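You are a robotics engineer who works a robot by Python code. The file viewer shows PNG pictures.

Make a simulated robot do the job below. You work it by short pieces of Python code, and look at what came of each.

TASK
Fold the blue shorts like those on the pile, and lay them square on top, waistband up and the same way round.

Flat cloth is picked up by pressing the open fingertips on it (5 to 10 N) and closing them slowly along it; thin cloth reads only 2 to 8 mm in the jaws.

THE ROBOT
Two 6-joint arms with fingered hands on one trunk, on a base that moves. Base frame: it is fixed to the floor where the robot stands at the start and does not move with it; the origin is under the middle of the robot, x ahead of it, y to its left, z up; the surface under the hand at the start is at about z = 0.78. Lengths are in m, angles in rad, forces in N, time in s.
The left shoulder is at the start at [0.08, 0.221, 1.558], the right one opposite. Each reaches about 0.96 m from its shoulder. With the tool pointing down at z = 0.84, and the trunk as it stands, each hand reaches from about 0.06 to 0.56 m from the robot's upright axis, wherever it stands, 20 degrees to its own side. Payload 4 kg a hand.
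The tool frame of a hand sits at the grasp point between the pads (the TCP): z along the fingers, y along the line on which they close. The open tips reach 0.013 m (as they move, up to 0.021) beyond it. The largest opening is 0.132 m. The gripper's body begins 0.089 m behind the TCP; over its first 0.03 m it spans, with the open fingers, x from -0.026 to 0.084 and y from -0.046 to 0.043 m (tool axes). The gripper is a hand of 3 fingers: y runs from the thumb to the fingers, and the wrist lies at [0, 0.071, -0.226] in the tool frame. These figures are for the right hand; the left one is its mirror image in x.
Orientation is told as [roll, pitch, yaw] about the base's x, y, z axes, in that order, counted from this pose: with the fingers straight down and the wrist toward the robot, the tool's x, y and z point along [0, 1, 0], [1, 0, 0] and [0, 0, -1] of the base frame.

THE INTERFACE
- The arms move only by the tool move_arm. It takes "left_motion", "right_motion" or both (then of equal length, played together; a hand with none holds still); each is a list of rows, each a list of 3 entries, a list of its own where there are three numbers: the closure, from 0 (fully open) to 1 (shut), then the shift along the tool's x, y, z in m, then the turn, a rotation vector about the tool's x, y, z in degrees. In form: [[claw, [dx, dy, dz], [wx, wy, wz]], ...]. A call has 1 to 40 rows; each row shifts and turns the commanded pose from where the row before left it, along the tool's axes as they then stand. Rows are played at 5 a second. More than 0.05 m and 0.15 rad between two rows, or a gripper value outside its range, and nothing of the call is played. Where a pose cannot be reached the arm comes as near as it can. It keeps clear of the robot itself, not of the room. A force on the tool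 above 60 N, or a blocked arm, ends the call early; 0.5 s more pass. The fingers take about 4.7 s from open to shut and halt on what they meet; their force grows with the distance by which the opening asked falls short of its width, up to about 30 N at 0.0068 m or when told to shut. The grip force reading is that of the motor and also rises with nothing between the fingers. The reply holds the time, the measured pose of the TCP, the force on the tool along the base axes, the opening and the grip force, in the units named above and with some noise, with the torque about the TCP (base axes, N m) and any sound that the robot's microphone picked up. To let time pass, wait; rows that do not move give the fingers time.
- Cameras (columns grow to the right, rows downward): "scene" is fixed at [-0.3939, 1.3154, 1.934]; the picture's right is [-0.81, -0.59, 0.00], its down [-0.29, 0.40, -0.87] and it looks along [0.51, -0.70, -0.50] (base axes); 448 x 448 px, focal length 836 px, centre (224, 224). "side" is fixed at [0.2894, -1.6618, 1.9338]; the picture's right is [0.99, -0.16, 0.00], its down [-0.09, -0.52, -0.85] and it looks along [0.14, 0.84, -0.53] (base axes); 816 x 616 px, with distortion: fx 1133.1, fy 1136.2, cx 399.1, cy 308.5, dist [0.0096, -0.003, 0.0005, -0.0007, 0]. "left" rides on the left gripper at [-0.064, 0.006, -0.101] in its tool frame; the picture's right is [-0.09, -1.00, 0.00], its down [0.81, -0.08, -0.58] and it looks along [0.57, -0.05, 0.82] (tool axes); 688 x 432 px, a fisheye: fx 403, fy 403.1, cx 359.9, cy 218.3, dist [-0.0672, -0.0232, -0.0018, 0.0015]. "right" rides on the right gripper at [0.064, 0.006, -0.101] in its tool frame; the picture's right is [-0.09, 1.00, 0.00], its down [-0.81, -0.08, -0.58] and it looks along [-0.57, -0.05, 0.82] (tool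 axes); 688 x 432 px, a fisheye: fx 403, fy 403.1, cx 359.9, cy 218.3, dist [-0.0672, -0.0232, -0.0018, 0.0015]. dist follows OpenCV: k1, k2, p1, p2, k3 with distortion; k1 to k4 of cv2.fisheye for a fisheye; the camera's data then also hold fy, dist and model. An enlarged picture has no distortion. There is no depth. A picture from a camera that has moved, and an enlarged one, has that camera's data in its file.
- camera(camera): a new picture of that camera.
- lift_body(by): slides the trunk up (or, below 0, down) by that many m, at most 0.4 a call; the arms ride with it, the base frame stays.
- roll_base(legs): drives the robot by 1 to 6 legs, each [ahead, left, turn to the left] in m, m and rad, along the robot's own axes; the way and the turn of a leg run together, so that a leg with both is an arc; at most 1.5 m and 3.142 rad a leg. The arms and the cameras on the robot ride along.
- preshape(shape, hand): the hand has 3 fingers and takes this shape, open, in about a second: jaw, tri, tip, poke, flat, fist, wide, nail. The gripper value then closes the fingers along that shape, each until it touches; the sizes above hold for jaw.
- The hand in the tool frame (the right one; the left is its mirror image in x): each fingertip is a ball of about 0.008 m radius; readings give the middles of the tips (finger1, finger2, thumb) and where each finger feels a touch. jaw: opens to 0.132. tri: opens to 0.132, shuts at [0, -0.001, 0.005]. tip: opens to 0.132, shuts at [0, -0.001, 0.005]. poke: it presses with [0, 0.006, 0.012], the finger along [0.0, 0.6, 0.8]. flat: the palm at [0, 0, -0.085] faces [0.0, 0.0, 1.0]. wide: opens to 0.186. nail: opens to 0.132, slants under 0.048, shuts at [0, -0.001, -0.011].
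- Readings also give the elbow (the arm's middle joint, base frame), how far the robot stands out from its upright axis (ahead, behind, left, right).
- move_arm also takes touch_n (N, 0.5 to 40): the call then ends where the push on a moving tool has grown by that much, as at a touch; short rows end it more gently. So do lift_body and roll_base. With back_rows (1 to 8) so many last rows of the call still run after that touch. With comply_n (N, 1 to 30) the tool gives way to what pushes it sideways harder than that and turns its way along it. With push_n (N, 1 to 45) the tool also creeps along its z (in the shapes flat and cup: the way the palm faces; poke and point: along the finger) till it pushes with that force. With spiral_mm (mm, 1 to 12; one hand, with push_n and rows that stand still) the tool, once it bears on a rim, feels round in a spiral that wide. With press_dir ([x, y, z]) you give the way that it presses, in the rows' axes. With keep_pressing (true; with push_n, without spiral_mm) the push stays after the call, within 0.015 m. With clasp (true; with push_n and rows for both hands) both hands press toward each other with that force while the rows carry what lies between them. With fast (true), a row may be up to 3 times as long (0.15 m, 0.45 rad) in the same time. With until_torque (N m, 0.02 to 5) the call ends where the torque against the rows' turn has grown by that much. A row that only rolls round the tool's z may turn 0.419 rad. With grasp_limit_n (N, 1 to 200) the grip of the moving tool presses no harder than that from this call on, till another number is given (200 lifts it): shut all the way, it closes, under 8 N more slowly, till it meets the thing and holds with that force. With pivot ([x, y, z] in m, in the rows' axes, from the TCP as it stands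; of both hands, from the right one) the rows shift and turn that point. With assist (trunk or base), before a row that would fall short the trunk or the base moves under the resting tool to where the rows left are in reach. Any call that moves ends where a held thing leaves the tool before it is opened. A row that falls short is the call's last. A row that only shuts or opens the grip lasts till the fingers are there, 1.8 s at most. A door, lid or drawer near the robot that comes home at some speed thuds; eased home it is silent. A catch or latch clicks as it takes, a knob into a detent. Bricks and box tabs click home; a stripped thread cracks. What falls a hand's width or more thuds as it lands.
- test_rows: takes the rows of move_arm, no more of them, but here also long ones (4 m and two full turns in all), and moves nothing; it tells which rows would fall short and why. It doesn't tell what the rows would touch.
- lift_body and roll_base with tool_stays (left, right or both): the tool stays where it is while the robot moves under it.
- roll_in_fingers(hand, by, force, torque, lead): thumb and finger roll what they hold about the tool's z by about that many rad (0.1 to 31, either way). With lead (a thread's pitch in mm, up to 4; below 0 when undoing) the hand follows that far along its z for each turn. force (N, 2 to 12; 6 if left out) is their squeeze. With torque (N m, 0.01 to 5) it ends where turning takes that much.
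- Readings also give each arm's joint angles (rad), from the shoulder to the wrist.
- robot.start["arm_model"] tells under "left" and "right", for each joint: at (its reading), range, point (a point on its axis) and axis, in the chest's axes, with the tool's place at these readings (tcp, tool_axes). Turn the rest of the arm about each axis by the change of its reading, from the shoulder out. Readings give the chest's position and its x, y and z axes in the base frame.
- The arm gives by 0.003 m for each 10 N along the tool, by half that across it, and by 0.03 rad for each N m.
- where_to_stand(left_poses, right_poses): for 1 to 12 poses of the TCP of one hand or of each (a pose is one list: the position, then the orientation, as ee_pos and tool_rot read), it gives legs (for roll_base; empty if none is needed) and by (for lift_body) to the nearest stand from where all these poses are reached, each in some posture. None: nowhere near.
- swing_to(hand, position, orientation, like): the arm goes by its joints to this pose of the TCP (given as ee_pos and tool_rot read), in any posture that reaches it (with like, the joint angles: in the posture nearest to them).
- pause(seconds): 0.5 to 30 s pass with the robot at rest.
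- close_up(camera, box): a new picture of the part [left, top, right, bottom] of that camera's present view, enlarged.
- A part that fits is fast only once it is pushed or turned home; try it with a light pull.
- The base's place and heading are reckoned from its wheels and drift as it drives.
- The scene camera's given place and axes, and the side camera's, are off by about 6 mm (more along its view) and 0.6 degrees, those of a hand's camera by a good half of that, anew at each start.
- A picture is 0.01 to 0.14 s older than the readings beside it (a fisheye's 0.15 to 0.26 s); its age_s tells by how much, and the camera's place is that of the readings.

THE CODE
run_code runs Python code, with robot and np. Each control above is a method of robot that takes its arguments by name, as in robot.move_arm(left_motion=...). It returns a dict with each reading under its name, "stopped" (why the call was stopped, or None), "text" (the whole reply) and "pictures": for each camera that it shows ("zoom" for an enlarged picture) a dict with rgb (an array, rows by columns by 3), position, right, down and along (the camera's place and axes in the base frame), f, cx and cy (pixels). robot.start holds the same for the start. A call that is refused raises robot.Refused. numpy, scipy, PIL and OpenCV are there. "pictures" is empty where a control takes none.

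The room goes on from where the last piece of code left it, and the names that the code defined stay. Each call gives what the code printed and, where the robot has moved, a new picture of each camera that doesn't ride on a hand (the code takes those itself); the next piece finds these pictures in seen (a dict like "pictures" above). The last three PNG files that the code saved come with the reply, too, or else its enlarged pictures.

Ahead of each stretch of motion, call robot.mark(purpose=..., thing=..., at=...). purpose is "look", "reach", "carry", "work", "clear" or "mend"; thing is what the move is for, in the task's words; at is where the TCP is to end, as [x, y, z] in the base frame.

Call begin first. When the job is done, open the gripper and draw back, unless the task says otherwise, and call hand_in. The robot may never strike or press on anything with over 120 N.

Request:
begin()

```text
The code runs in /workdir/runs/start0.
t: 0.0
left_ee_pos: [0.6316, 0.1412, 0.9849]
left_tool_rot: [0.0, 0.004, -0.002]
left_ft_force: [0.0, 0.0, 0.0]
left_wrist_torque: [0.0, 0.0, 0.0]
left_width: 0.1319
left_grip_force: 0.1
left_shape: jaw
left_fingertips: [[-0.0116, 0.0739, 0.0047], [0.0118, 0.0739, 0.0048], [-0.0004, -0.0747, 0.0033]]
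left_joint angles: [-0.127, 0.82, 0.0, 0.515, 0.091, -2.026, 0.138]
left_elbow: [0.378, 0.183, 1.33]
right_ee_pos: [0.5999, -0.2211, 0.9419]
right_tool_rot: [0.002, 0.002, 0.004]
right_ft_force: [0.0, 0.0, 0.0]
right_wrist_torque: [0.0, 0.0, 0.0]
right_width: 0.1319
right_grip_force: 0.1
right_shape: jaw
right_fingertips: [[0.0127, 0.074, 0.0053], [-0.013, 0.073, 0.0057], [-0.0007, -0.0753, 0.0043]]
right_joint angles: [0.0, 0.675, 0.0, 0.653, -0.002, -2.025, -0.005]
right_elbow: [0.344, -0.221, 1.289]
trunk travel left (down, up): [-0.811, 0.029]
robot x, y, heading: [-0.0015, -0.0, -0.002]
stands out: [0.76, 0.29, 0.3, 0.29]
chest position: [0.0058, -0.0004, 1.5582]
chest axes: [[1.0, 0.0, -0.0037], [0.0, 1.0, 0.0002], [0.0037, -0.0002, 1.0]]
at 0 s; pictures: scene, side
```

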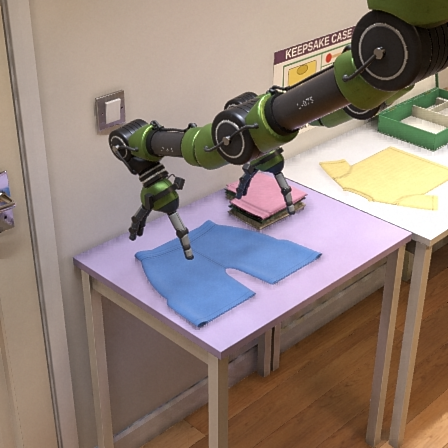

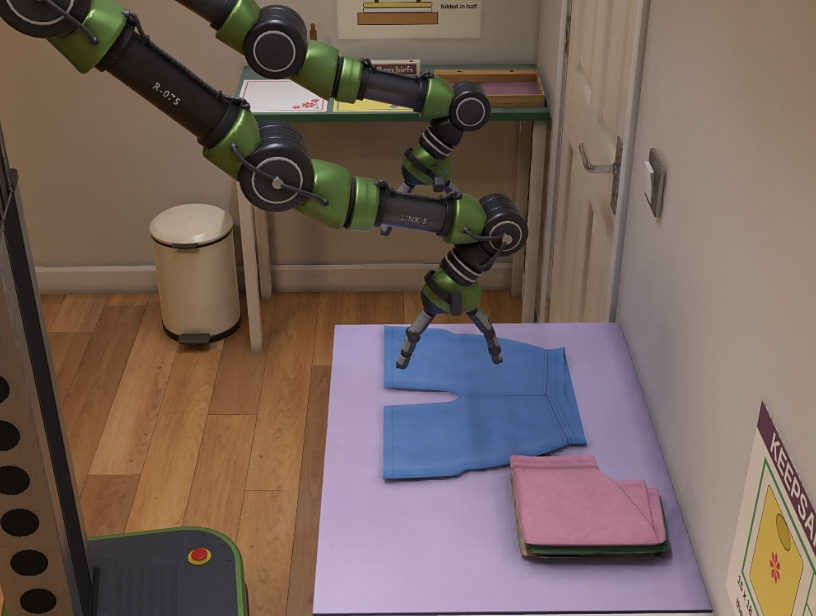

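```python
from PIL import Image
import pickle
print(robot.start.keys())
for k,v in robot.start['pictures'].items():
    print(k,{a:b for a,b in v.items() if a!='rgb'})
def save(p,name):
    Image.fromarray(np.asarray(p['rgb']).astype(np.uint8)).save(name)
z1=robot.close_up(camera='side',box=[490,430,690,580]); save(z1['pictures']['zoom'],'z1.png')
z2=robot.close_up(camera='scene',box=[215,155,320,240]); save(z2['pictures']['zoom'],'z2.png')
z3=robot.close_up(camera='side',box=[360,300,620,500]); save(z3['pictures']['zoom'],'z3.png')
for z in (z1,z2,z3): print({a:b for a,b in z['pictures']['zoom'].items() if a!='rgb'}, z['pictures']['zoom']['rgb'].shape)
```

```text
dict_keys(['stopped', 'text', 't', 'left_ee_pos', 'left_tool_rot', 'left_ft_force', 'left_wrist_torque', 'left_width', 'left_grip_force', 'left_shape', 'left_fingertips', 'left_joint angles', 'left_elbow', 'right_ee_pos', 'right_tool_rot', 'right_ft_force', 'right_wrist_torque', 'right_width', 'right_grip_force', 'right_shape', 'right_fingertips', 'right_joint angles', 'right_elbow', 'trunk travel left (down, up)', 'robot x, y, heading', 'stands out', 'chest position', 'chest axes', 'pictures', 'arm_model'])
scene {'position': array([-0.3939,  1.3154,  1.934 ]), 'right': array([-0.8108, -0.5853,  0.    ]), 'down': array([-0.2905,  0.4025, -0.8681]), 'along': array([ 0.5081, -0.7039, -0.4964]), 'f': 836.0, 'cx': 224.0, 'cy': 224.0, 'age_s': 0.078}
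right {'position': array([ 0.6054, -0.1569,  1.042 ]), 'right': array([ 0.996 , -0.0902, -0.0028]), 'down': array([-0.0722, -0.8154,  0.5744]), 'along': array([-0.0541, -0.5718, -0.8186]), 'f': 403.0, 'cx': 359.9, 'cy': 218.3, 'fy': 403.1, 'dist': array([-0.0672, -0.0232, -0.0018,  0.0015]), 'model': 'fisheye', 'age_s': 0.229}
left {'position': array([0.6379, 0.0769, 1.0858]), 'right': array([-0.9959, -0.0903,  0.0033]), 'down': array([-0.072 ,  0.8147,  0.5755]), 'along': array([-0.0547,  0.5729, -0.8178]), 'f': 403.0, 'cx': 359.9, 'cy': 218.3, 'fy': 403.1, 'dist': array([-0.0672, -0.0232, -0.0018,  0.0015]), 'model': 'fisheye', 'age_s': 0.18}
side {'position': array([ 0.2894, -1.6618,  1.9338]), 'right': array([ 0.9864, -0.1646,  0.    ]), 'down': array([-0.0874, -0.5236, -0.8475]), 'along': array([ 0.1395,  0.8359, -0.5308]), 'f': 1133.1, 'cx': 399.1, 'cy': 308.5, 'fy': 1136.2, 'dist': array([ 0.0096, -0.003 ,  0.0005, -0.0007,  0.    ]), 'model': 'radial', 'age_s': 0.053}
{'position': array([ 0.2894, -1.6618,  1.9338]), 'right': array([ 0.9864, -0.1646,  0.    ]), 'down': array([-0.0874, -0.5236, -0.8475]), 'along': array([ 0.1395,  0.8359, -0.5308]), 'f': 4623.5, 'cx': -370.9, 'cy': -493.0, 'age_s': 0.053} (612, 816, 3)
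{'position': array([-0.3939,  1.3154,  1.934 ]), 'right': array([-0.8108, -0.5853,  0.    ]), 'down': array([-0.2905,  0.4025, -0.8681]), 'along': array([ 0.5081, -0.7039, -0.4964]), 'f': 3566.8, 'cx': 38.4, 'cy': 337.1, 'age_s': 0.078} (448, 448, 3)
{'position': array([ 0.2894, -1.6618,  1.9338]), 'right': array([ 0.9864, -0.1646,  0.    ]), 'down': array([-0.0874, -0.5236, -0.8475]), 'along': array([ 0.1395,  0.8359, -0.5308]), 'f': 3479.1, 'cx': 128.7, 'cy': 25.9, 'age_s': 0.053} (612, 816, 3)
at 0 s; pictures: z1.png, z2.png, z3.png
```

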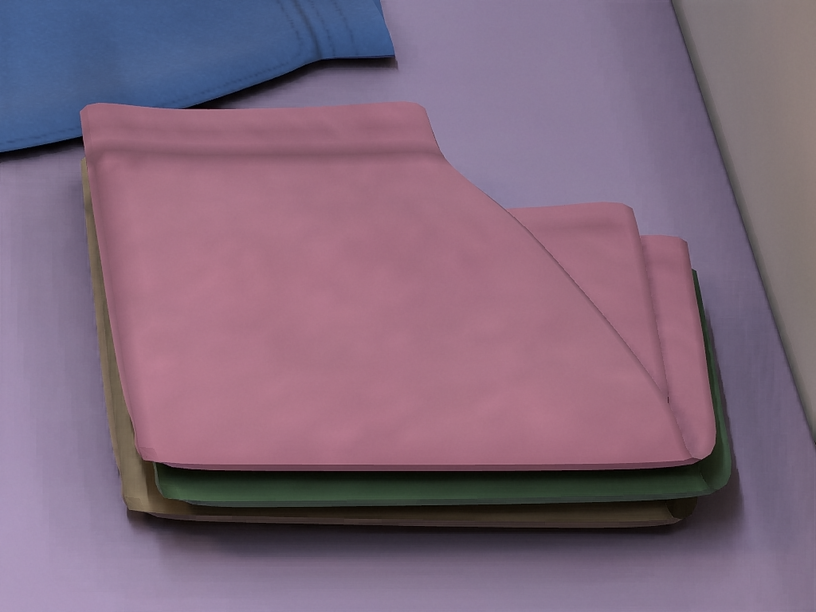

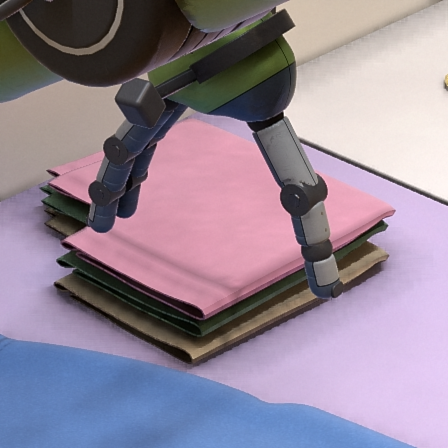

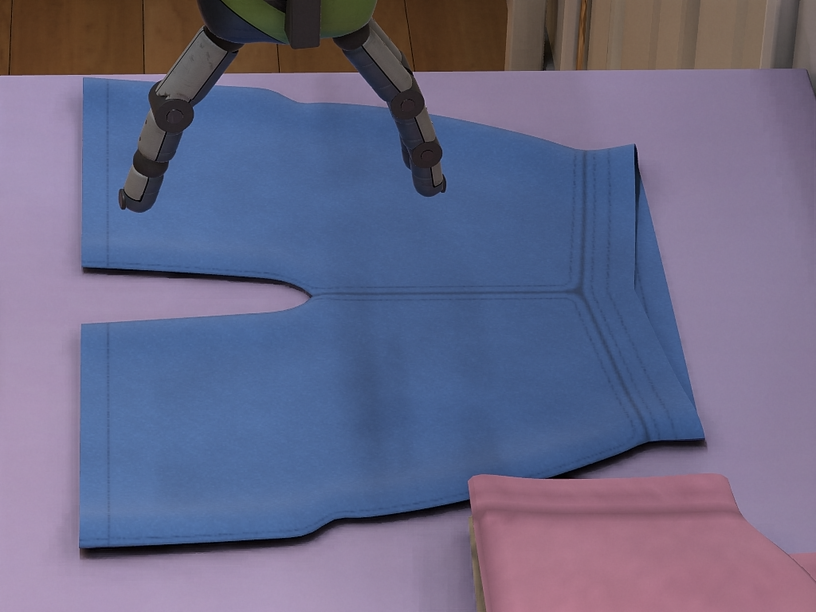

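```python
pr=robot.camera(camera='right')['pictures']['right']; save(pr,'r0.png')
pl=robot.camera(camera='left')['pictures']['left']; save(pl,'l0.png')
z4=robot.close_up(camera='scene',box=[120,190,340,340]); save(z4['pictures']['zoom'],'z4.png')
print(robot.start['arm_model'])
```

```text
{'left': {'at': [-0.12776, 0.81961, 0.0, 0.51435, 0.09058, -2.02563, 0.13736], 'range': [[-1.8675, 1.8675], [-1.15192, 2.16421], [0.0, 0.0], [0.03491, 2.56563], [-2.86234, 2.86234], [-2.00713, 2.00713], [-3.00197, 3.00197]], 'point': [[0.0738, 0.2212, 0.104], [0.0742, 0.2212, 0.0004], [0.156, 0.2107, -0.0761], [0.3726, 0.1829, -0.2267], [0.4695, 0.1705, -0.2889], [0.6939, 0.1417, -0.3427], [0.6492, 0.1417, -0.3965]], 'axis': [[-0.0037, 0.0002, 1.0], [-0.1274, -0.9918, -0.0002], [0.0, 0.0, 0.0], [-0.1274, -0.9918, -0.0002], [-0.965, 0.1239, 0.231], [-0.1062, -0.9905, 0.0877], [0.6393, -0.0004, 0.769]], 'slides': [False, False, False, False, False, False, False], 'tcp': [0.6242, 0.1417, -0.5686], 'tool_axes': [[0.0009, 1.0, -0.0002], [1.0, -0.0009, 0.0045], [0.0045, -0.0002, -1.0]]}, 'right': {'at': [0.0, 0.67509, 0.0, 0.65206, -0.00209, -2.02406, -0.00471], 'range': [[-1.8675, 1.8675], [-1.15192, 2.16421], [0.0, 0.0], [0.03491, 2.56563], [-2.86234, 2.86234], [-2.00713, 2.00713], [-3.00197, 3.00197]], 'point': [[0.0738, -0.2205, 0.1041], [0.0742, -0.2205, 0.0005], [0.1448, -0.2205, -0.0871], [0.3392, -0.2206, -0.2676], [0.4365, -0.2206, -0.3304], [0.6624, -0.2206, -0.3857], [0.6177, -0.2207, -0.4395]], 'axis': [[0.0037, -0.0002, -1.0], [-0.0001, -1.0, 0.0002], [0.0, 0.0, 0.0], [-0.0001, -1.0, 0.0002], [0.9714, -0.0001, -0.2376], [0.0004, -1.0, 0.0022], [-0.6389, -0.002, -0.7693]], 'slides': [False, False, False, False, False, False, False], 'tcp': [0.5928, -0.2207, -0.6116], 'tool_axes':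 [[-0.004, 1.0, 0.0008], [1.0, 0.004, 0.0051], [0.0051, 0.0008, -1.0]]}}
at 0 s; pictures: r0.png, l0.png, z4.png
```

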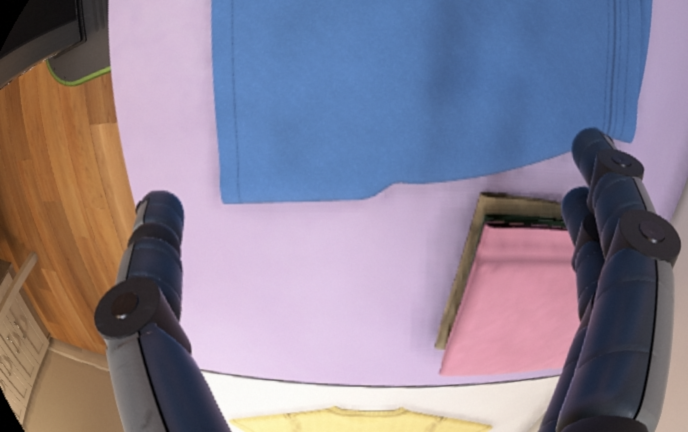

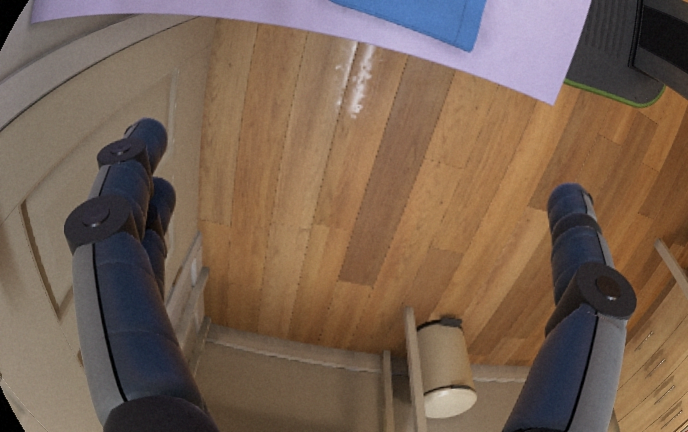

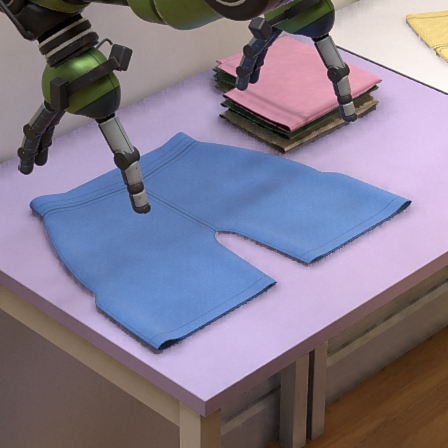

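```python
import cv2
from PIL import ImageDraw
def proj(p,P):
    P=np.asarray(P,float); d=P-p['position']
    x=d@p['right']; y=d@p['down']; z=d@p['along']
    fx=p['f']; fy=p.get('fy',fx); m=p.get('model')
    if m=='fisheye':
        r=np.hypot(x,y); th=np.arctan2(r,z); k=p['dist']
        td=th*(1+k[0]*th**2+k[1]*th**4+k[2]*th**6+k[3]*th**8)
        s=td/np.maximum(r,1e-9); a=x*s; b=y*s
        a=np.where(th>1.35,1e3,a)
    else:
        a=x/z; b=y/z
        if m=='radial':
            k1,k2,p1,p2,k3=p['dist']; r2=a*a+b*b; g=1+k1*r2+k2*r2**2+k3*r2**3
            a,b=a*g+2*p1*a*b+p2*(r2+2*a*a), b*g+p1*(r2+2*b*b)+2*p2*a*b
    return np.stack([fx*a+p['cx'],fy*b+p['cy']],-1)
def ray(p,u,v):
    fx=p['f']; fy=p.get('fy',fx); m=p.get('model')
    a=(u-p['cx'])/fx; b=(v-p['cy'])/fy
    if m=='fisheye':
        td=np.hypot(a,b); th=td; k=p['dist']
        for _ in range(50): th=td/(1+k[0]*th**2+k[1]*th**4+k[2]*th**6+k[3]*th**8)
        d=np.array([a/td*np.sin(th),b/td*np.sin(th),np.cos(th)])
    else:
        if m=='radial':
            K=np.array([[fx,0,p['cx']],[0,fy,p['cy']],[0,0,1]])
            a,b=cv2.undistortPoints(np.array([[[u,v]]],float),K,np.array(p['dist']))[0,0]
        d=np.array([a,b,1.])
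    w=d[0]*p['right']+d[1]*p['down']+d[2]*p['along']
    return w/np.linalg.norm(w)
def onz(p,u,v,z=0.78):
    w=ray(p,u,v); return p['position']+w*(z-p['position'][2])/w[2]
def tri(*obs):
    A=np.zeros((3,3)); b=np.zeros(3)
    for p,u,v in obs:
        w=ray(p,u,v); M=np.eye(3)-np.outer(w,w); A+=M; b+=M@p['position']
    X=np.linalg.solve(A,b)
    return X,[round(float(np.linalg.norm(np.cross(X-p['position'],ray(p,u,v)))),4) for p,u,v in obs]
def ortho(p,name=None,z=0.78,xr=(0.38,1.0),yr=(-0.58,0.3),s=1000,grid=0.05):
    # picture: up=+x, left=+y
    xs=np.arange(xr[1],xr[0],-1/s); ys=np.arange(yr[1],yr[0],-1/s)
    Y,X=np.meshgrid(ys,xs)
    uv=proj(p,np.stack([X,Y,np.full_like(X,z)],-1)).astype(np.float32)
    im=cv2.remap(np.asarray(p['rgb']).astype(np.uint8),uv[...,0],uv[...,1],cv2.INTER_CUBIC)
    I=Image.fromarray(im); d=ImageDraw.Draw(I,'RGBA')
    if grid:
        for x in np.arange(np.ceil(xr[0]/grid)*grid,xr[1],grid):
            r=(xr[1]-x)*s; d.line([(0,r),(im.shape[1],r)],fill=(255,255,255,60)); d.text((2,r),'%.2f'%x,fill=(255,255,0,255))
        for y in np.arange(np.ceil(yr[0]/grid)*grid,yr[1],grid):
            c=(yr[1]-y)*s; d.line([(c,0),(c,im.shape[0])],fill=(255,255,255,60)); d.text((c+2,2),'%.2f'%y,fill=(255,255,0,255))
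    if name: I.save(name)
    return I
zs=robot.close_up(camera='side',box=[300,300,720,616])['pictures']['zoom']
zc=z4['pictures']['zoom']
ortho(zs,'o1.png'); ortho(zc,'o2.png'); ortho(pr,'o3.png')
```

```text
at 0 s; pictures: o1.png, o2.png, o3.png
```

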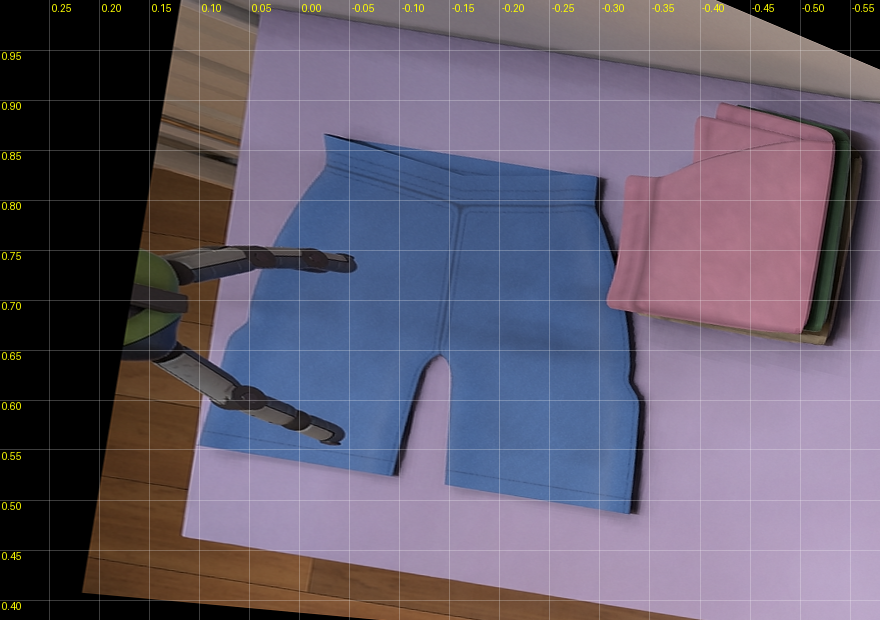

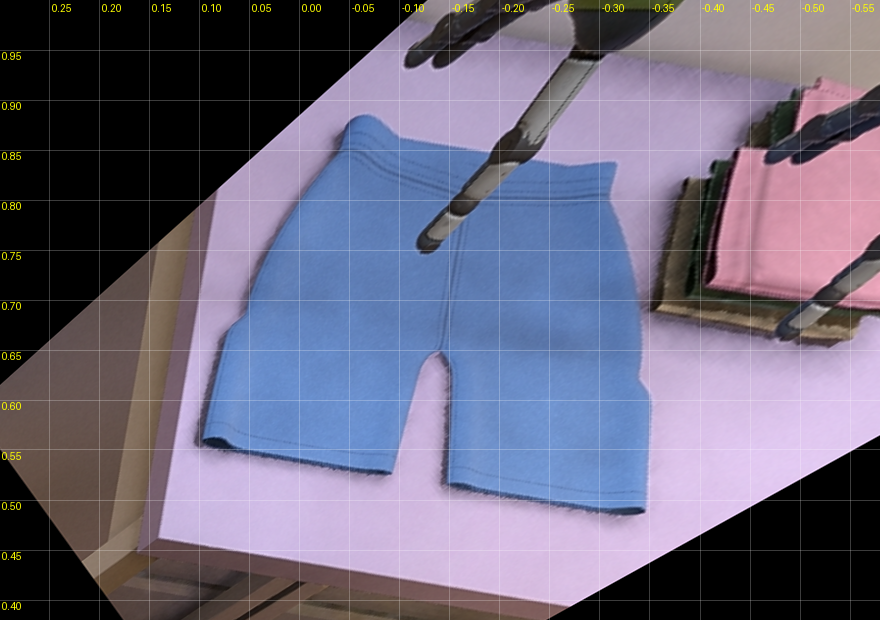

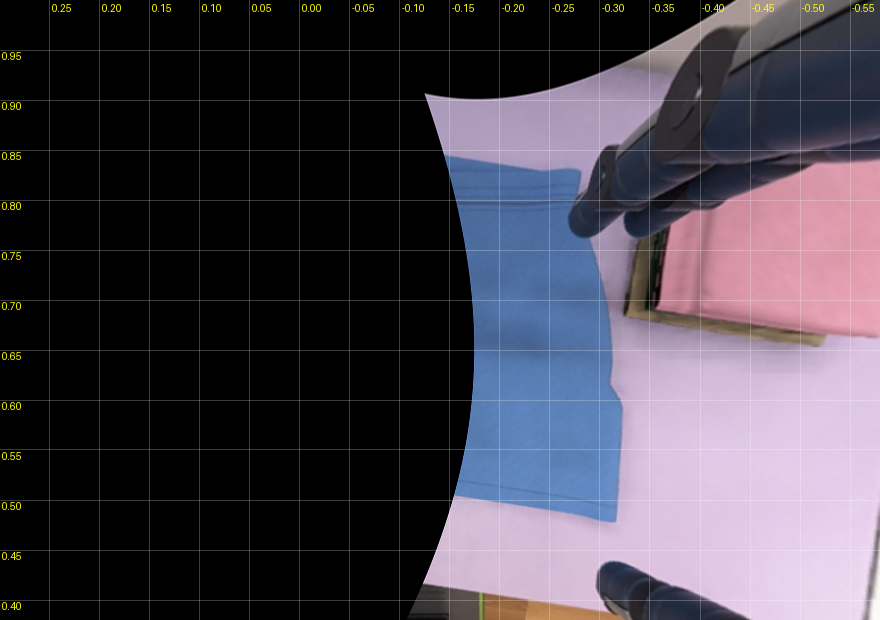

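```python
def enh(p,name,gain=1.0,gamma=0.8,scale=1):
    a=np.asarray(p['rgb']).astype(float)/255
    a=np.clip(a*gain,0,1)**gamma
    I=Image.fromarray((a*255).astype(np.uint8))
    if scale!=1: I=I.resize((int(I.width*scale),int(I.height*scale)),Image.LANCZOS)
    I.save(name)
a=robot.close_up(camera='side',box=[580,460,690,570])['pictures']['zoom']; enh(a,'a.png',1.4)
b=robot.close_up(camera='scene',box=[218,168,293,238])['pictures']['zoom']; enh(b,'b.png',1.0,0.7,2)
c=robot.close_up(camera='right',box=[420,160,620,390])['pictures']['zoom']; enh(c,'c.png',1.0,0.7,1.5)
```

```text
at 0 s; pictures: a.png, b.png, c.png
```

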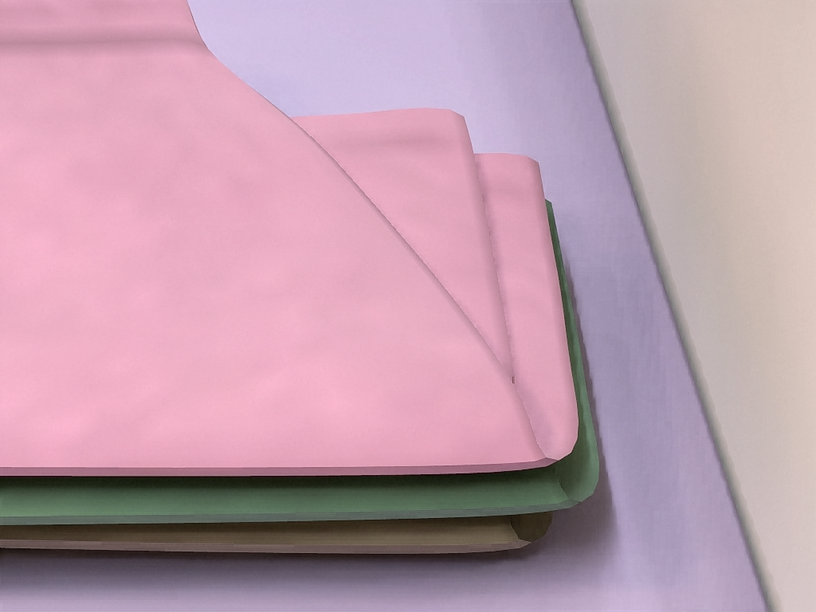

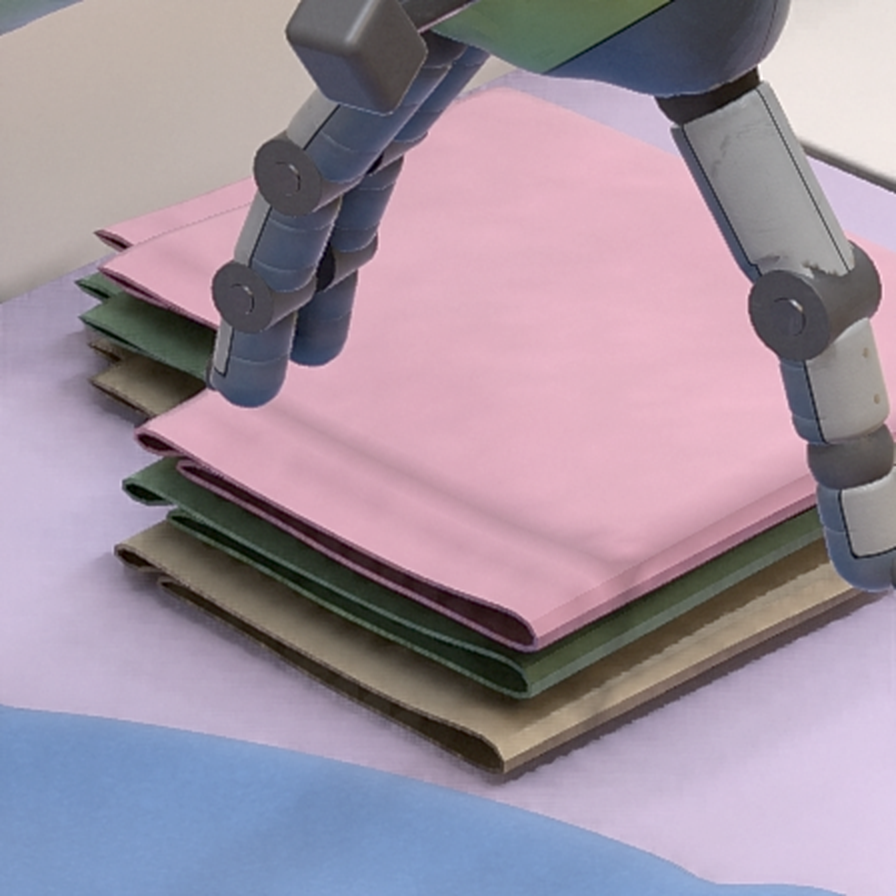

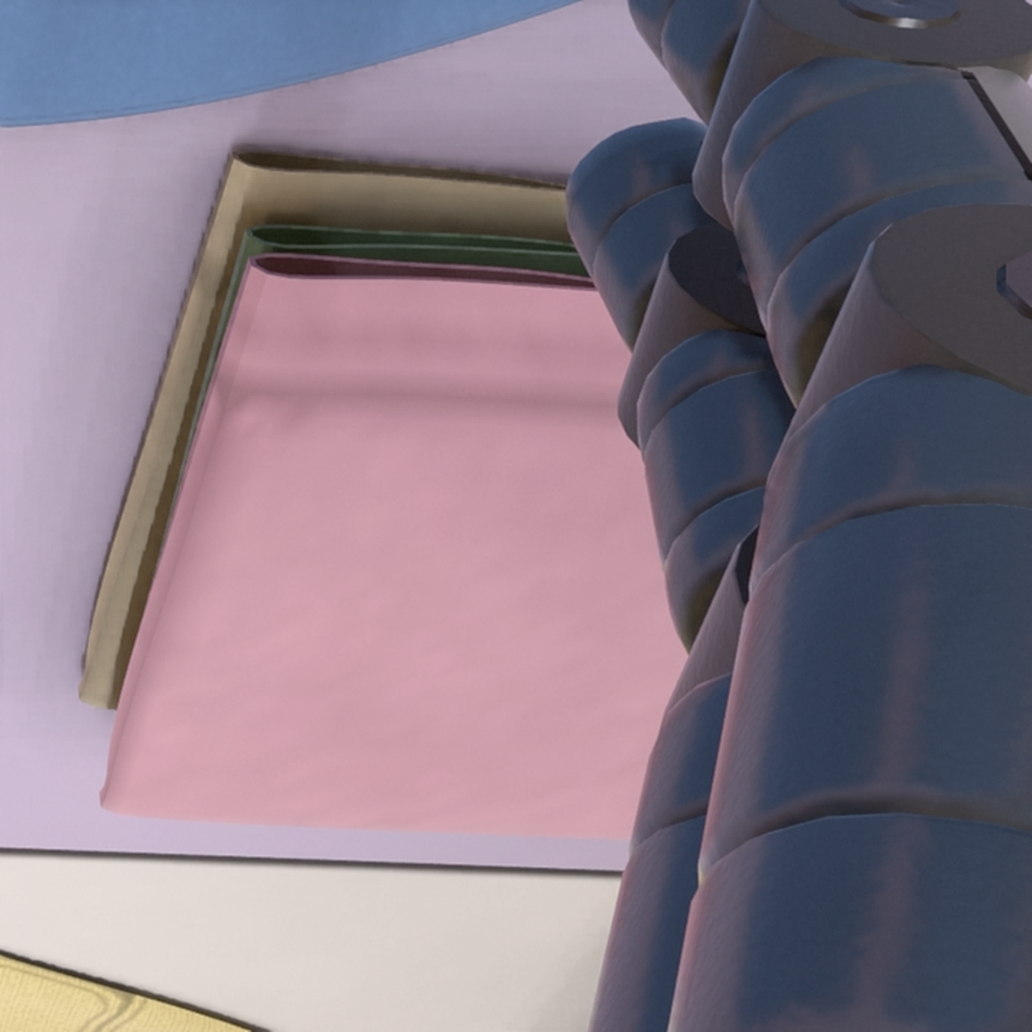

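```python
from scipy.spatial.transform import Rotation as Rot
R0=np.array([[0,1,0],[1,0,0],[0,0,-1.]]).T
def Rtool(rpy): return Rot.from_euler('xyz',rpy).as_matrix()@R0
def tips(r,h):
    return np.array(r[h+'_ee_pos'])+np.array(r[h+'_fingertips'])@Rtool(r[h+'_tool_rot']).T
S=robot.start
def mark_pts(p,pts,name=None,scale=1,rad=None,gamma=0.8):
    a=(np.asarray(p['rgb']).astype(float)/255)**gamma
    I=Image.fromarray((a*255).astype(np.uint8))
    if scale!=1: I=I.resize((int(I.width*scale),int(I.height*scale)),Image.LANCZOS)
    d=ImageDraw.Draw(I)
    for P in pts:
        u,v=(proj(p,P)+0.5)*scale-0.5
        r=3 if rad is None else rad*p['f']/np.linalg.norm(P-p['position'])*scale
        d.ellipse([u-r,v-r,u+r,v+r],outline=(255,0,0))
    if name: I.save(name)
    return I
T=np.vstack([tips(S,'right'),tips(S,'left')]); print(T)
cs=robot.close_up(camera='side',box=[370,200,530,380])['pictures']['zoom']
cc1=robot.close_up(camera='scene',box=[120,190,210,280])['pictures']['zoom']
cc2=robot.close_up(camera='scene',box=[220,150,310,240])['pictures']['zoom']
mark_pts(cs,T,'a.png',1.3,0.008); mark_pts(cc1,T,'b.png',2,0.008); mark_pts(cc2,T,'c.png',2,0.008)
for p,s in ((cs,1.3),(cc1,2),(cc2,2)): print(np.round((proj(p,T)+.5)*s-.5))
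```

```text
[[ 0.67383787 -0.20809357  0.93647742]
 [ 0.67293977 -0.23379652  0.93602802]
 [ 0.52459492 -0.22209263  0.93774922]
 [ 0.70545726  0.12945226  0.97990444]
 [ 0.70550366  0.15285222  0.97980444]
 [ 0.55688675  0.14094943  0.98189883]]
[[696. 621.]
 [710. 662.]
 [291. 678.]
 [586.  76.]
 [574.  50.]
 [224.  86.]]
[[1138.  112.]
 [1199.   76.]
 [1668.  254.]
 [ 157.  480.]
 [  87.  523.]
 [ 646.  701.]]
[[ 143.  511.]
 [ 204.  475.]
 [ 672.  653.]
 [-839.  878.]
 [-908.  922.]
 [-350. 1100.]]
at 0 s; pictures: a.png, b.png, c.png
```

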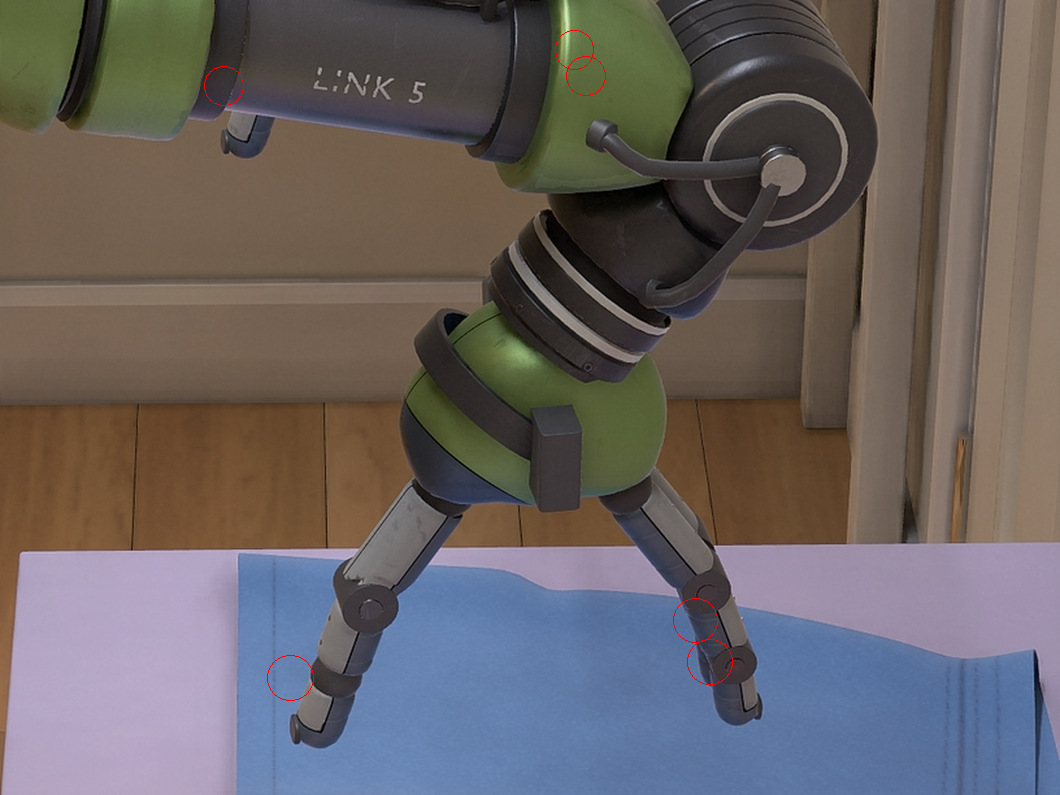

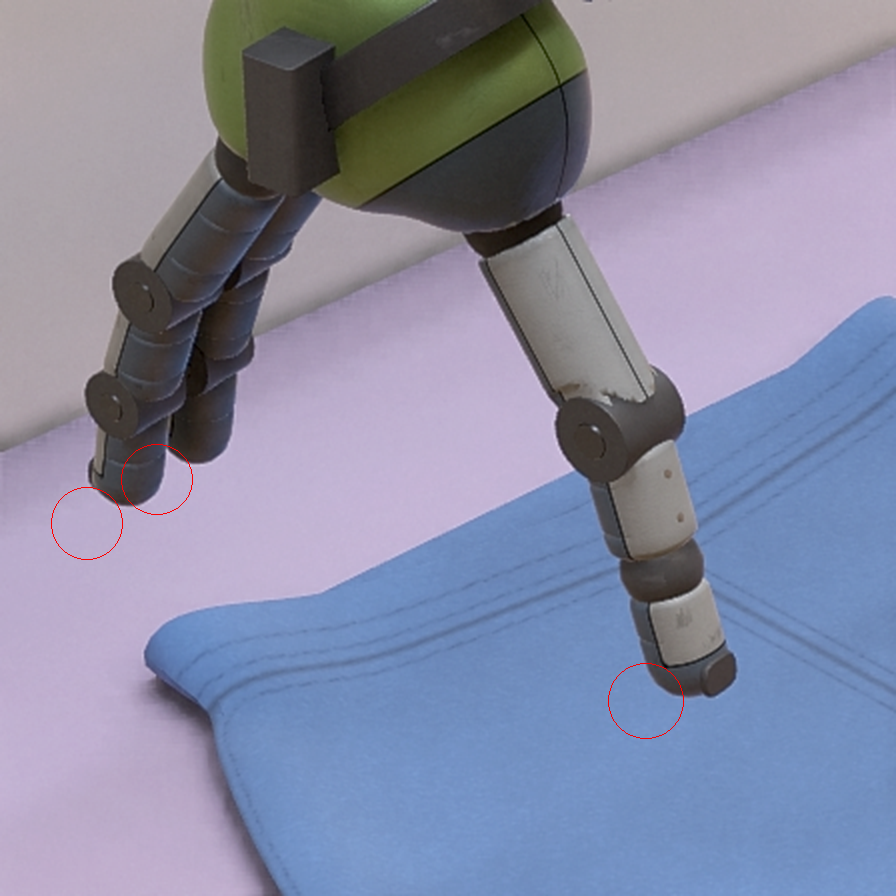

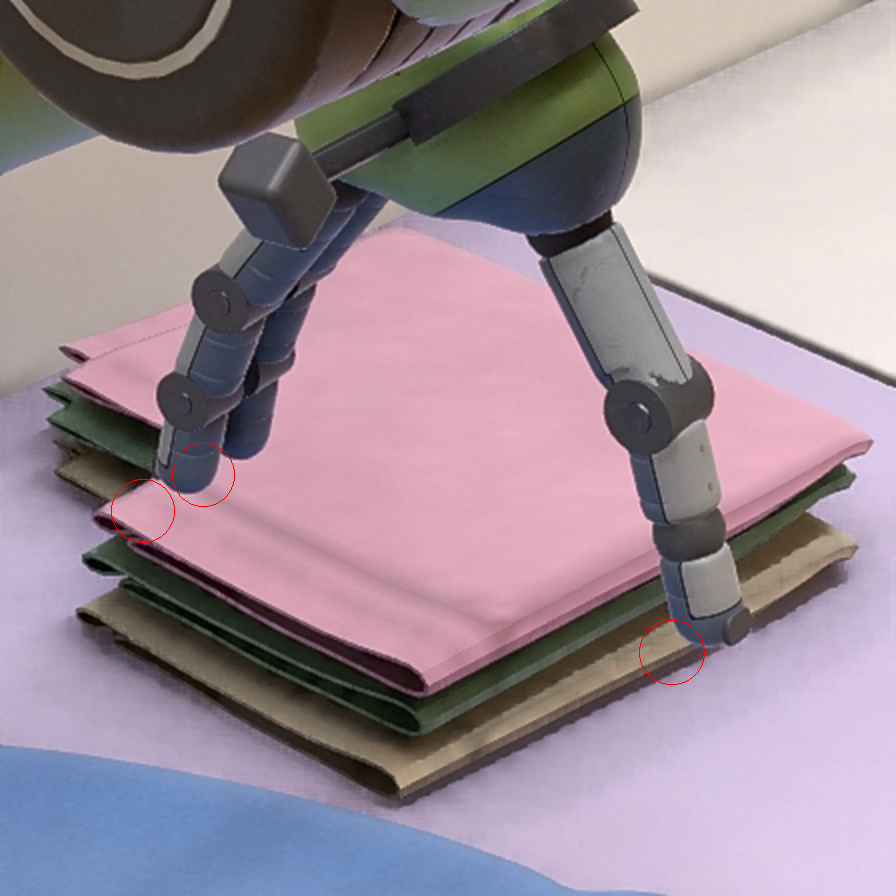

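```python
from scipy.optimize import least_squares
Z1=z1['pictures']['zoom']; Z2=z2['pictures']['zoom']; Z3=z3['pictures']['zoom']; Z4=z4['pictures']['zoom']
SD=S['pictures']['side']; SC=S['pictures']['scene']
def un(u,v,s): return ((u+.5)/s-.5,(v+.5)/s-.5)
known=[('side',cs,un(737,703,1.3),T[1]),('side',cs,un(321,726,1.3),T[2]),('side',cs,un(245,137,1.3),T[5]),
('scene',cc1,un(128,470,2),T[4]),('scene',cc1,un(197,429,2),T[3]),('scene',cc1,un(687,660,2),T[5]),
('scene',cc2,un(187,462,2),T[0]),('scene',cc2,un(243,429,2),T[1]),('scene',cc2,un(708,615,2),T[2])]
feat={
'pk_wn':[('side',Z1,(83,106)),('scene',b,un(535,636,2)),('right',c,un(250,262,1.5))],
'pk_wf':[('side',Z1,(423,106)),('scene',b,un(136,433,2))],
'pk_fn':[('side',Z1,(139,456)),('scene',cc2,un(873,441,2)),('right',c,un(102,802,1.5))],
'pk_h1':[('side',Z1,(632,207)),('scene',b,un(100,270,2))],
'pk_h2':[('side',Z1,(687,240)),('scene',b,un(95,233,2))],
'br_wn':[('scene',b,un(503,768,2)),('right',c,un(233,155,1.5))],
'br_fn':[('side',Z1,(126,508)),('scene',cc2,un(858,548,2)),('right',c,un(82,700,1.5))],
'LHo':[('side',Z3,(83,78)),('scene',Z4,(158,348)),('left',pl,(472,51))],
'LHi':[('side',Z3,(82,267)),('scene',Z4,(276,282))],
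'RHi':[('side',Z3,(81,324)),('scene',Z4,(307,263))],
'RHo':[('side',Z3,(80,547)),('scene',Z4,(411,202)),('right',pr,(222,203))],
'crotch':[('side',Z3,(311,297)),('scene',Z4,(216,233))],
'WL':[('side',Z3,(636,145)),('scene',cc1,un(145,655,2))],
'WR':[('side',Z3,(704,439)),('scene',Z4,(181,132)),('right',pr,(633,141))],
'tFL':[('side',cs,un(20,552,1.3)),('scene',Z4,(205,402)),('left',pl,(555,104))],
'tBL':[('side',Z3,(808,68)),('scene',SC,(74,259))],
'tFR':[('side',SD,(313,612)),('scene',SC,(412,234))],
}
cams=['side','scene','right','left']
def corr(p,x):
    q=dict(p); Rm=Rot.from_rotvec(x[3:]).as_matrix()
    q['position']=p['position']+x[:3]
    for k in('right','down','along'): q[k]=Rm@p[k]
    return q
names=list(feat)
X0=np.array([tri(*[(p,*uv) for _,p,uv in feat[n]])[0] for n in names])
def res(x):
    C={cn:x[6*i:6*i+6] for i,cn in enumerate(cams)}; X=x[24:].reshape(-1,3); r=[]
    for cn in cams:
        k=1 if cn in('side','scene') else 0.55
        r+=list(C[cn][:3]/(0.006*k))+list(C[cn][3:]/(0.0105*k))
    def e(cn,p,uv,P,sg):
        q=corr(p,C[cn]); return list((proj(q,P)-uv)/p['f']*np.linalg.norm(P-q['position'])/sg)
    for cn,p,uv,P in known: r+=e(cn,p,uv,P,0.001)
    for n,P in zip(names,X):
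        for cn,p,uv in feat[n]: r+=e(cn,p,uv,P,0.0015)
    zt=[X[names.index(n)][2] for n in('tFL','tBL','tFR')]
    r+=[(zt[0]-zt[1])/0.001,(zt[0]-zt[2])/0.001]
    return np.array(r)
sol=least_squares(res,np.r_[np.zeros(24),X0.ravel()],loss='soft_l1')
CC={cn:sol.x[6*i:6*i+6] for i,cn in enumerate(cams)}
for cn in cams: print(cn,np.round(CC[cn][:3],4),np.round(np.degrees(CC[cn][3:]),2))
F=dict(zip(names,sol.x[24:].reshape(-1,3)))
for n in names: print(n,np.round(F[n],4))
print(np.round(res(sol.x),1))
ortho(corr(zs,CC['side']),'o1.png',z=F['crotch'][2]); ortho(corr(zs,CC['side']),'o2.png',z=F['pk_wn'][2],xr=(0.6,0.95),yr=(-0.62,-0.28),s=2000)
```

```text
side [-0.0011  0.0004  0.0018] [ 0.58  0.47 -0.05]
scene [-0.0005  0.0019  0.0025] [0.22 0.3  0.36]
right [-0.0022 -0.0004 -0.0018] [-0.01  0.1  -0.47]
left [0.0007 0.0024 0.0003] [ 0.12 -0.02 -0.09]
pk_wn [ 0.6756 -0.3265  0.8176]
pk_wf [ 0.8034 -0.3497  0.8181]
pk_fn [ 0.649  -0.5154  0.8183]
pk_h1 [ 0.8625 -0.4163  0.8148]
pk_h2 [ 0.8773 -0.4348  0.8124]
br_wn [ 0.6798 -0.3219  0.7835]
br_fn [ 0.6477 -0.5089  0.788 ]
LHo [0.5483 0.1255 0.7894]
LHi [ 0.5185 -0.064   0.7841]
RHi [ 0.5099 -0.1181  0.7847]
RHo [ 0.4787 -0.3089  0.7869]
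crotch [ 0.641  -0.1114  0.7808]
WL [ 0.8588 -0.0112  0.7914]
WR [ 0.8197 -0.2775  0.7863]
tFL [0.4584 0.1592 0.778 ]
tBL [0.9942 0.0726 0.7776]
tFR [ 0.3425 -0.5558  0.7778]
[-0.2  0.1  0.3  1.   0.8 -0.1 -0.1  0.3  0.4  0.4  0.5  0.6 -0.7 -0.1
 -0.6 -0.   0.3 -1.4  0.2  0.7  0.1  0.4 -0.1 -0.3 -0.   1.1 -1.1  0.
  0.4 -1.  -0.1  0.7  0.1  0.1 -0.5 -1.4 -1.1  0.9  0.2  0.2  0.8 -1.3
 -0.6  0.3 -0.1 -0.1  0.4  0.  -0.   0.  -0.  -0.   0.5 -0.2 -0.   0.7
 -0.3  0.4 -0.1  0.1 -0.1 -0.1 -0.   0.  -0.  -0.   0.2 -0.   0.1 -0.1
  0.7 -0.2  0.2 -0.  -0.4 -0.2 -0.  -0.1  0.   0.1 -0.  -0.1  0.3 -0.2
  0.3  0.2  0.6 -0.4  0.6  0.4 -0.1 -0.1  0.2 -0.1  0.3 -0.2  0.1 -0.1
  0.1  0.1 -0.2  0.2 -0.2 -0.2  1.6 -1.4  0.6  0.7 -0.6  0.1  0.2  1.
  0.1  0.2 -0.1  0.4 -0.9  0.4 -0.6 -2.7 -0.8  0.2 -0.7 -0.5  0.3  0.1]
at 0 s; pictures: o1.png, o2.png
```

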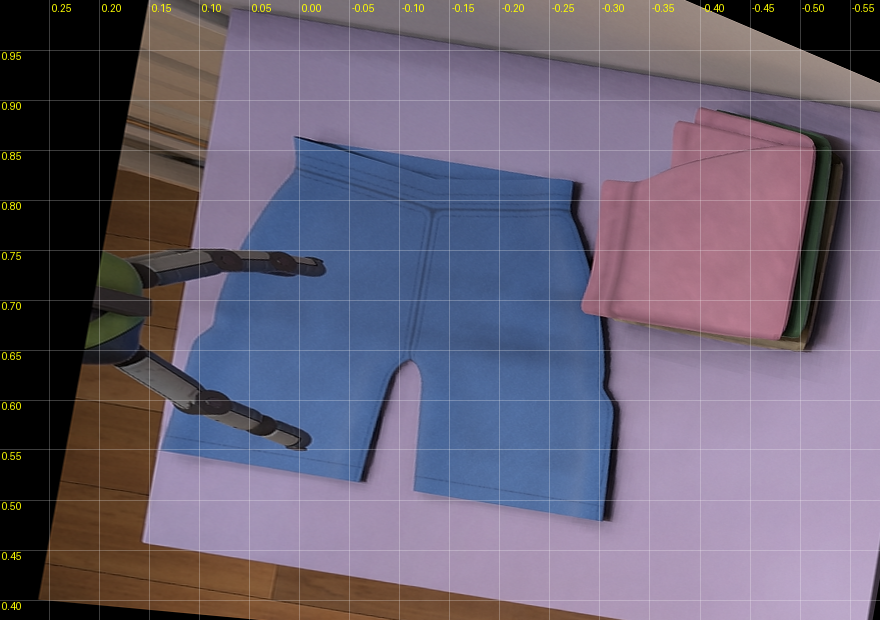

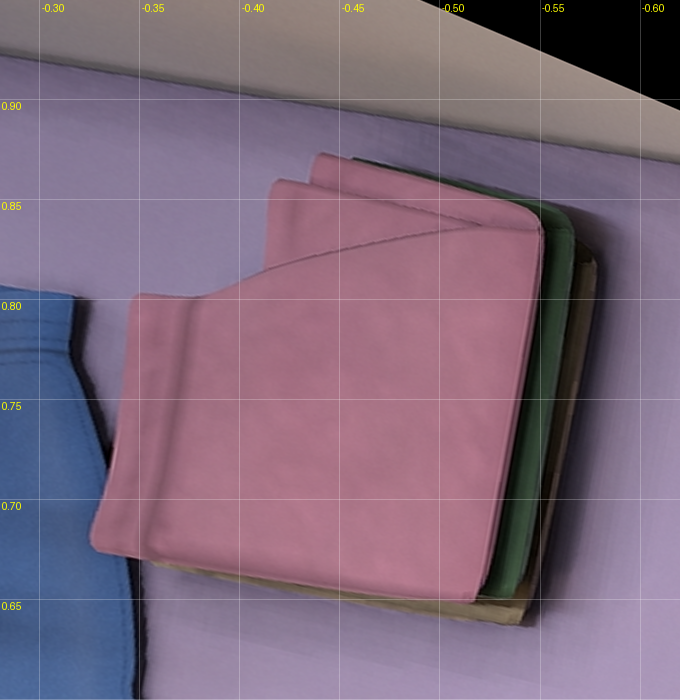

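```python
TH=np.arctan2(*(F['tBL']-F['tFL'])[[1,0]]); print(np.degrees(TH))
RT=Rot.from_euler('z',TH).as_matrix()
def t2b(p): return np.asarray(p,float)@RT.T
def b2t(p): return np.asarray(p,float)@RT
for n in names: print(n,np.round(b2t(F[n]),4))
def cam_t(p,cn):
    q=corr(p,CC[cn])
    for k in('position','right','down','along'): q[k]=b2t(q[k])
    return q
def zoom(cn,box): return cam_t(robot.close_up(camera=cn,box=box)['pictures']['zoom'],cn)
w1=zoom('side',[620,130,700,230]); w2=zoom('scene',[80,80,140,140])
enh(w1,'a.png'); enh(w2,'b.png')
ims=[ortho(cam_t(p,cn),z=0.25,xr=(-0.2,0.6),yr=(-0.5,0.5),s=500,grid=0.1) for p,cn in((SD,'side'),(pl,'left'),(pr,'right'))]
Image.fromarray(np.hstack([np.asarray(i) for i in ims])).save('c.png')
```

```text
-9.186503054177985
pk_wn [ 0.7191 -0.2145  0.8176]
pk_wf [ 0.849  -0.2169  0.8181]
pk_fn [ 0.7229 -0.4052  0.8183]
pk_h1 [ 0.9179 -0.2733  0.8148]
pk_h2 [ 0.9355 -0.2892  0.8124]
br_wn [ 0.7224 -0.2093  0.7835]
br_fn [ 0.7207 -0.3989  0.788 ]
LHo [0.5212 0.2114 0.7894]
LHi [0.5221 0.0196 0.7841]
RHi [ 0.5222 -0.0352  0.7847]
RHo [ 0.5218 -0.2285  0.7869]
crotch [ 0.6506 -0.0077  0.7808]
WL [0.8495 0.1261 0.7914]
WR [ 0.8535 -0.1431  0.7863]
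tFL [0.4271 0.2304 0.778 ]
tBL [0.9698 0.2304 0.7776]
tFR [ 0.4268 -0.494   0.7778]
at 0 s; pictures: a.png, b.png, c.png
```

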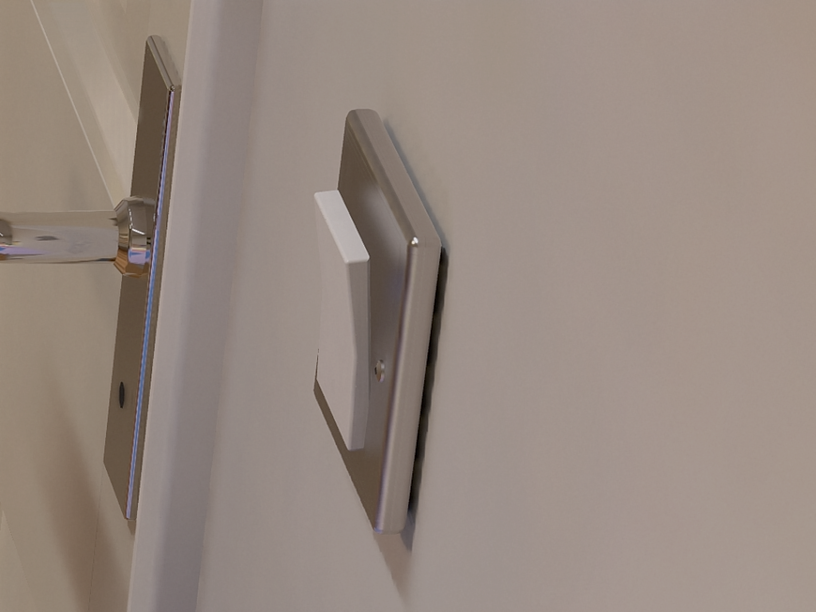

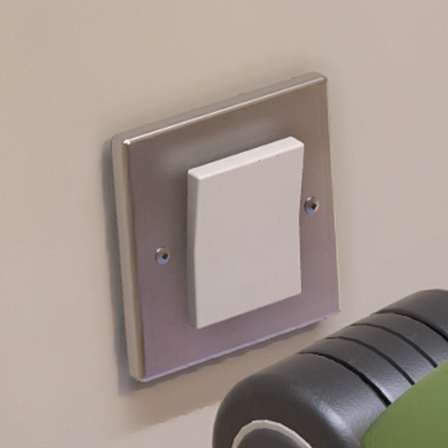

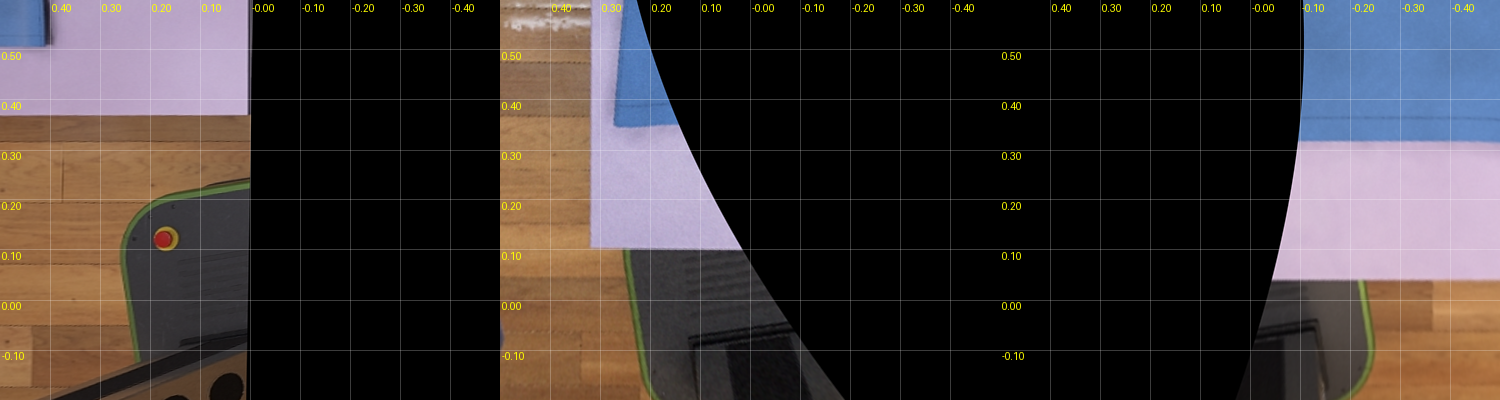

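```python
for a_,b_ in (((415,241),(324,78)),((350,113),(128,142)),((346,263),(304,143)),((380,370),(311,205))):
    print(tri((w1,*a_),(w2,*b_)))
AM=S['arm_model']
def fk_chain(h,q):
    m=AM[h]; Rm=np.eye(3); t=np.zeros(3); pts=[]; axs=[]
    for i in range(7):
        p=Rm@np.array(m['point'][i])+t; a=Rm@np.array(m['axis'][i]); pts.append(p); axs.append(a)
        if np.linalg.norm(a)>0.5:
            Q=Rot.from_rotvec(a/np.linalg.norm(a)*(q[i]-m['at'][i])).as_matrix()
            Rm=Q@Rm; t=Q@(t-p)+p
    return Rm@np.array(m['tcp'])+t, Rm@np.array(m['tool_axes']).T, pts, axs
WR_=np.array([0,0.0707,-0.2255]); A7=np.array([0,-0.639,0.769]); A7/=np.linalg.norm(A7)
L1=0.377; L2=0.344
def arm_geo(h,p,Rm,stand):
    # p,Rm in table frame; stand=(u,v,theta,shoulder z)
    u,v,th,zs_=stand; s=1 if h=='left' else -1
    Rz=np.array([[np.cos(th),-np.sin(th),0],[np.sin(th),np.cos(th),0],[0,0,1]])
    sh=np.array([u,v,zs_])+Rz@np.array([0.08,0.221*s,0])
    W=p+Rm@WR_; d=W-sh; D=np.linalg.norm(d); hd=np.hypot(d[0],d[1]); e=np.array([d[0]/hd,d[1]/hd,0])
    el=np.arctan2(d[2],hd); al=np.arccos(np.clip((L1**2+D**2-L2**2)/(2*L1*D),-1,1))
    out=[]
    a1=el-al   # elbow below the line
    E=sh+L1*(np.cos(a1)*e+np.sin(a1)*np.array([0,0,1.]))
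    f=(W-E)/np.linalg.norm(W-E)
    # forearm axis is 5.x deg off the elbow-wrist line
    n=np.cross(e,[0,0,1.]); f=Rot.from_rotvec(n*0.1105).apply(f)
    j6=np.arccos(np.clip(f@(Rm@A7),-1,1))
    return dict(sh=sh,E=E,W=W,D=D,j6=j6,f=f,p=p,R=Rm)
g=arm_geo('right',np.array(S['right_ee_pos']),Rtool(S['right_tool_rot']),(0,0,0,1.5582)); print(g)
print(robot.test_rows(right_motion=[[0,[0,0,0],[0,0,90]]])['text'])
print(robot.test_rows(right_motion=[[0,[0,0,0],[0,0,-90]]])['text'])
```

```text
(array([0.9654462 , 0.03949143, 1.18353118]), [0.0005, 0.0005])
(array([0.96463738, 0.12085624, 1.18365926]), [0.0005, 0.0005])
(array([0.95318112, 0.05852061, 1.1690457 ]), [0.0008, 0.0008])
(array([0.96309488, 0.04990153, 1.14208727]), [0.0006, 0.0006])
{'sh': array([ 0.08  , -0.221 ,  1.5582]), 'E': array([ 0.35290882, -0.221123  ,  1.29810433]), 'W': array([ 0.67105209, -0.22126639,  1.1672577 ]), 'D': np.float64(0.7086455602488809), 'j6': np.float64(1.9864326671902766), 'f': array([ 9.61139780e-01, -4.33195850e-04, -2.76061834e-01]), 'p': array([ 0.5999, -0.2211,  0.9419]), 'R': array([[-0.00399598,  0.99999   , -0.00200798],
       [ 0.99999002,  0.00399998,  0.00199198],
       [ 0.00199999, -0.002     , -0.999996  ]])}
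every row is in reach
right fingertips at the last pose, as now bent (base frame): [[0.61, -0.295, 0.938], [0.586, -0.295, 0.938], [0.598, -0.146, 0.939]]
every row is in reach
right fingertips at the last pose, as now bent (base frame): [[0.586, -0.147, 0.938], [0.61, -0.147, 0.938], [0.598, -0.296, 0.939]]
at 0 s; pictures: scene, side
```

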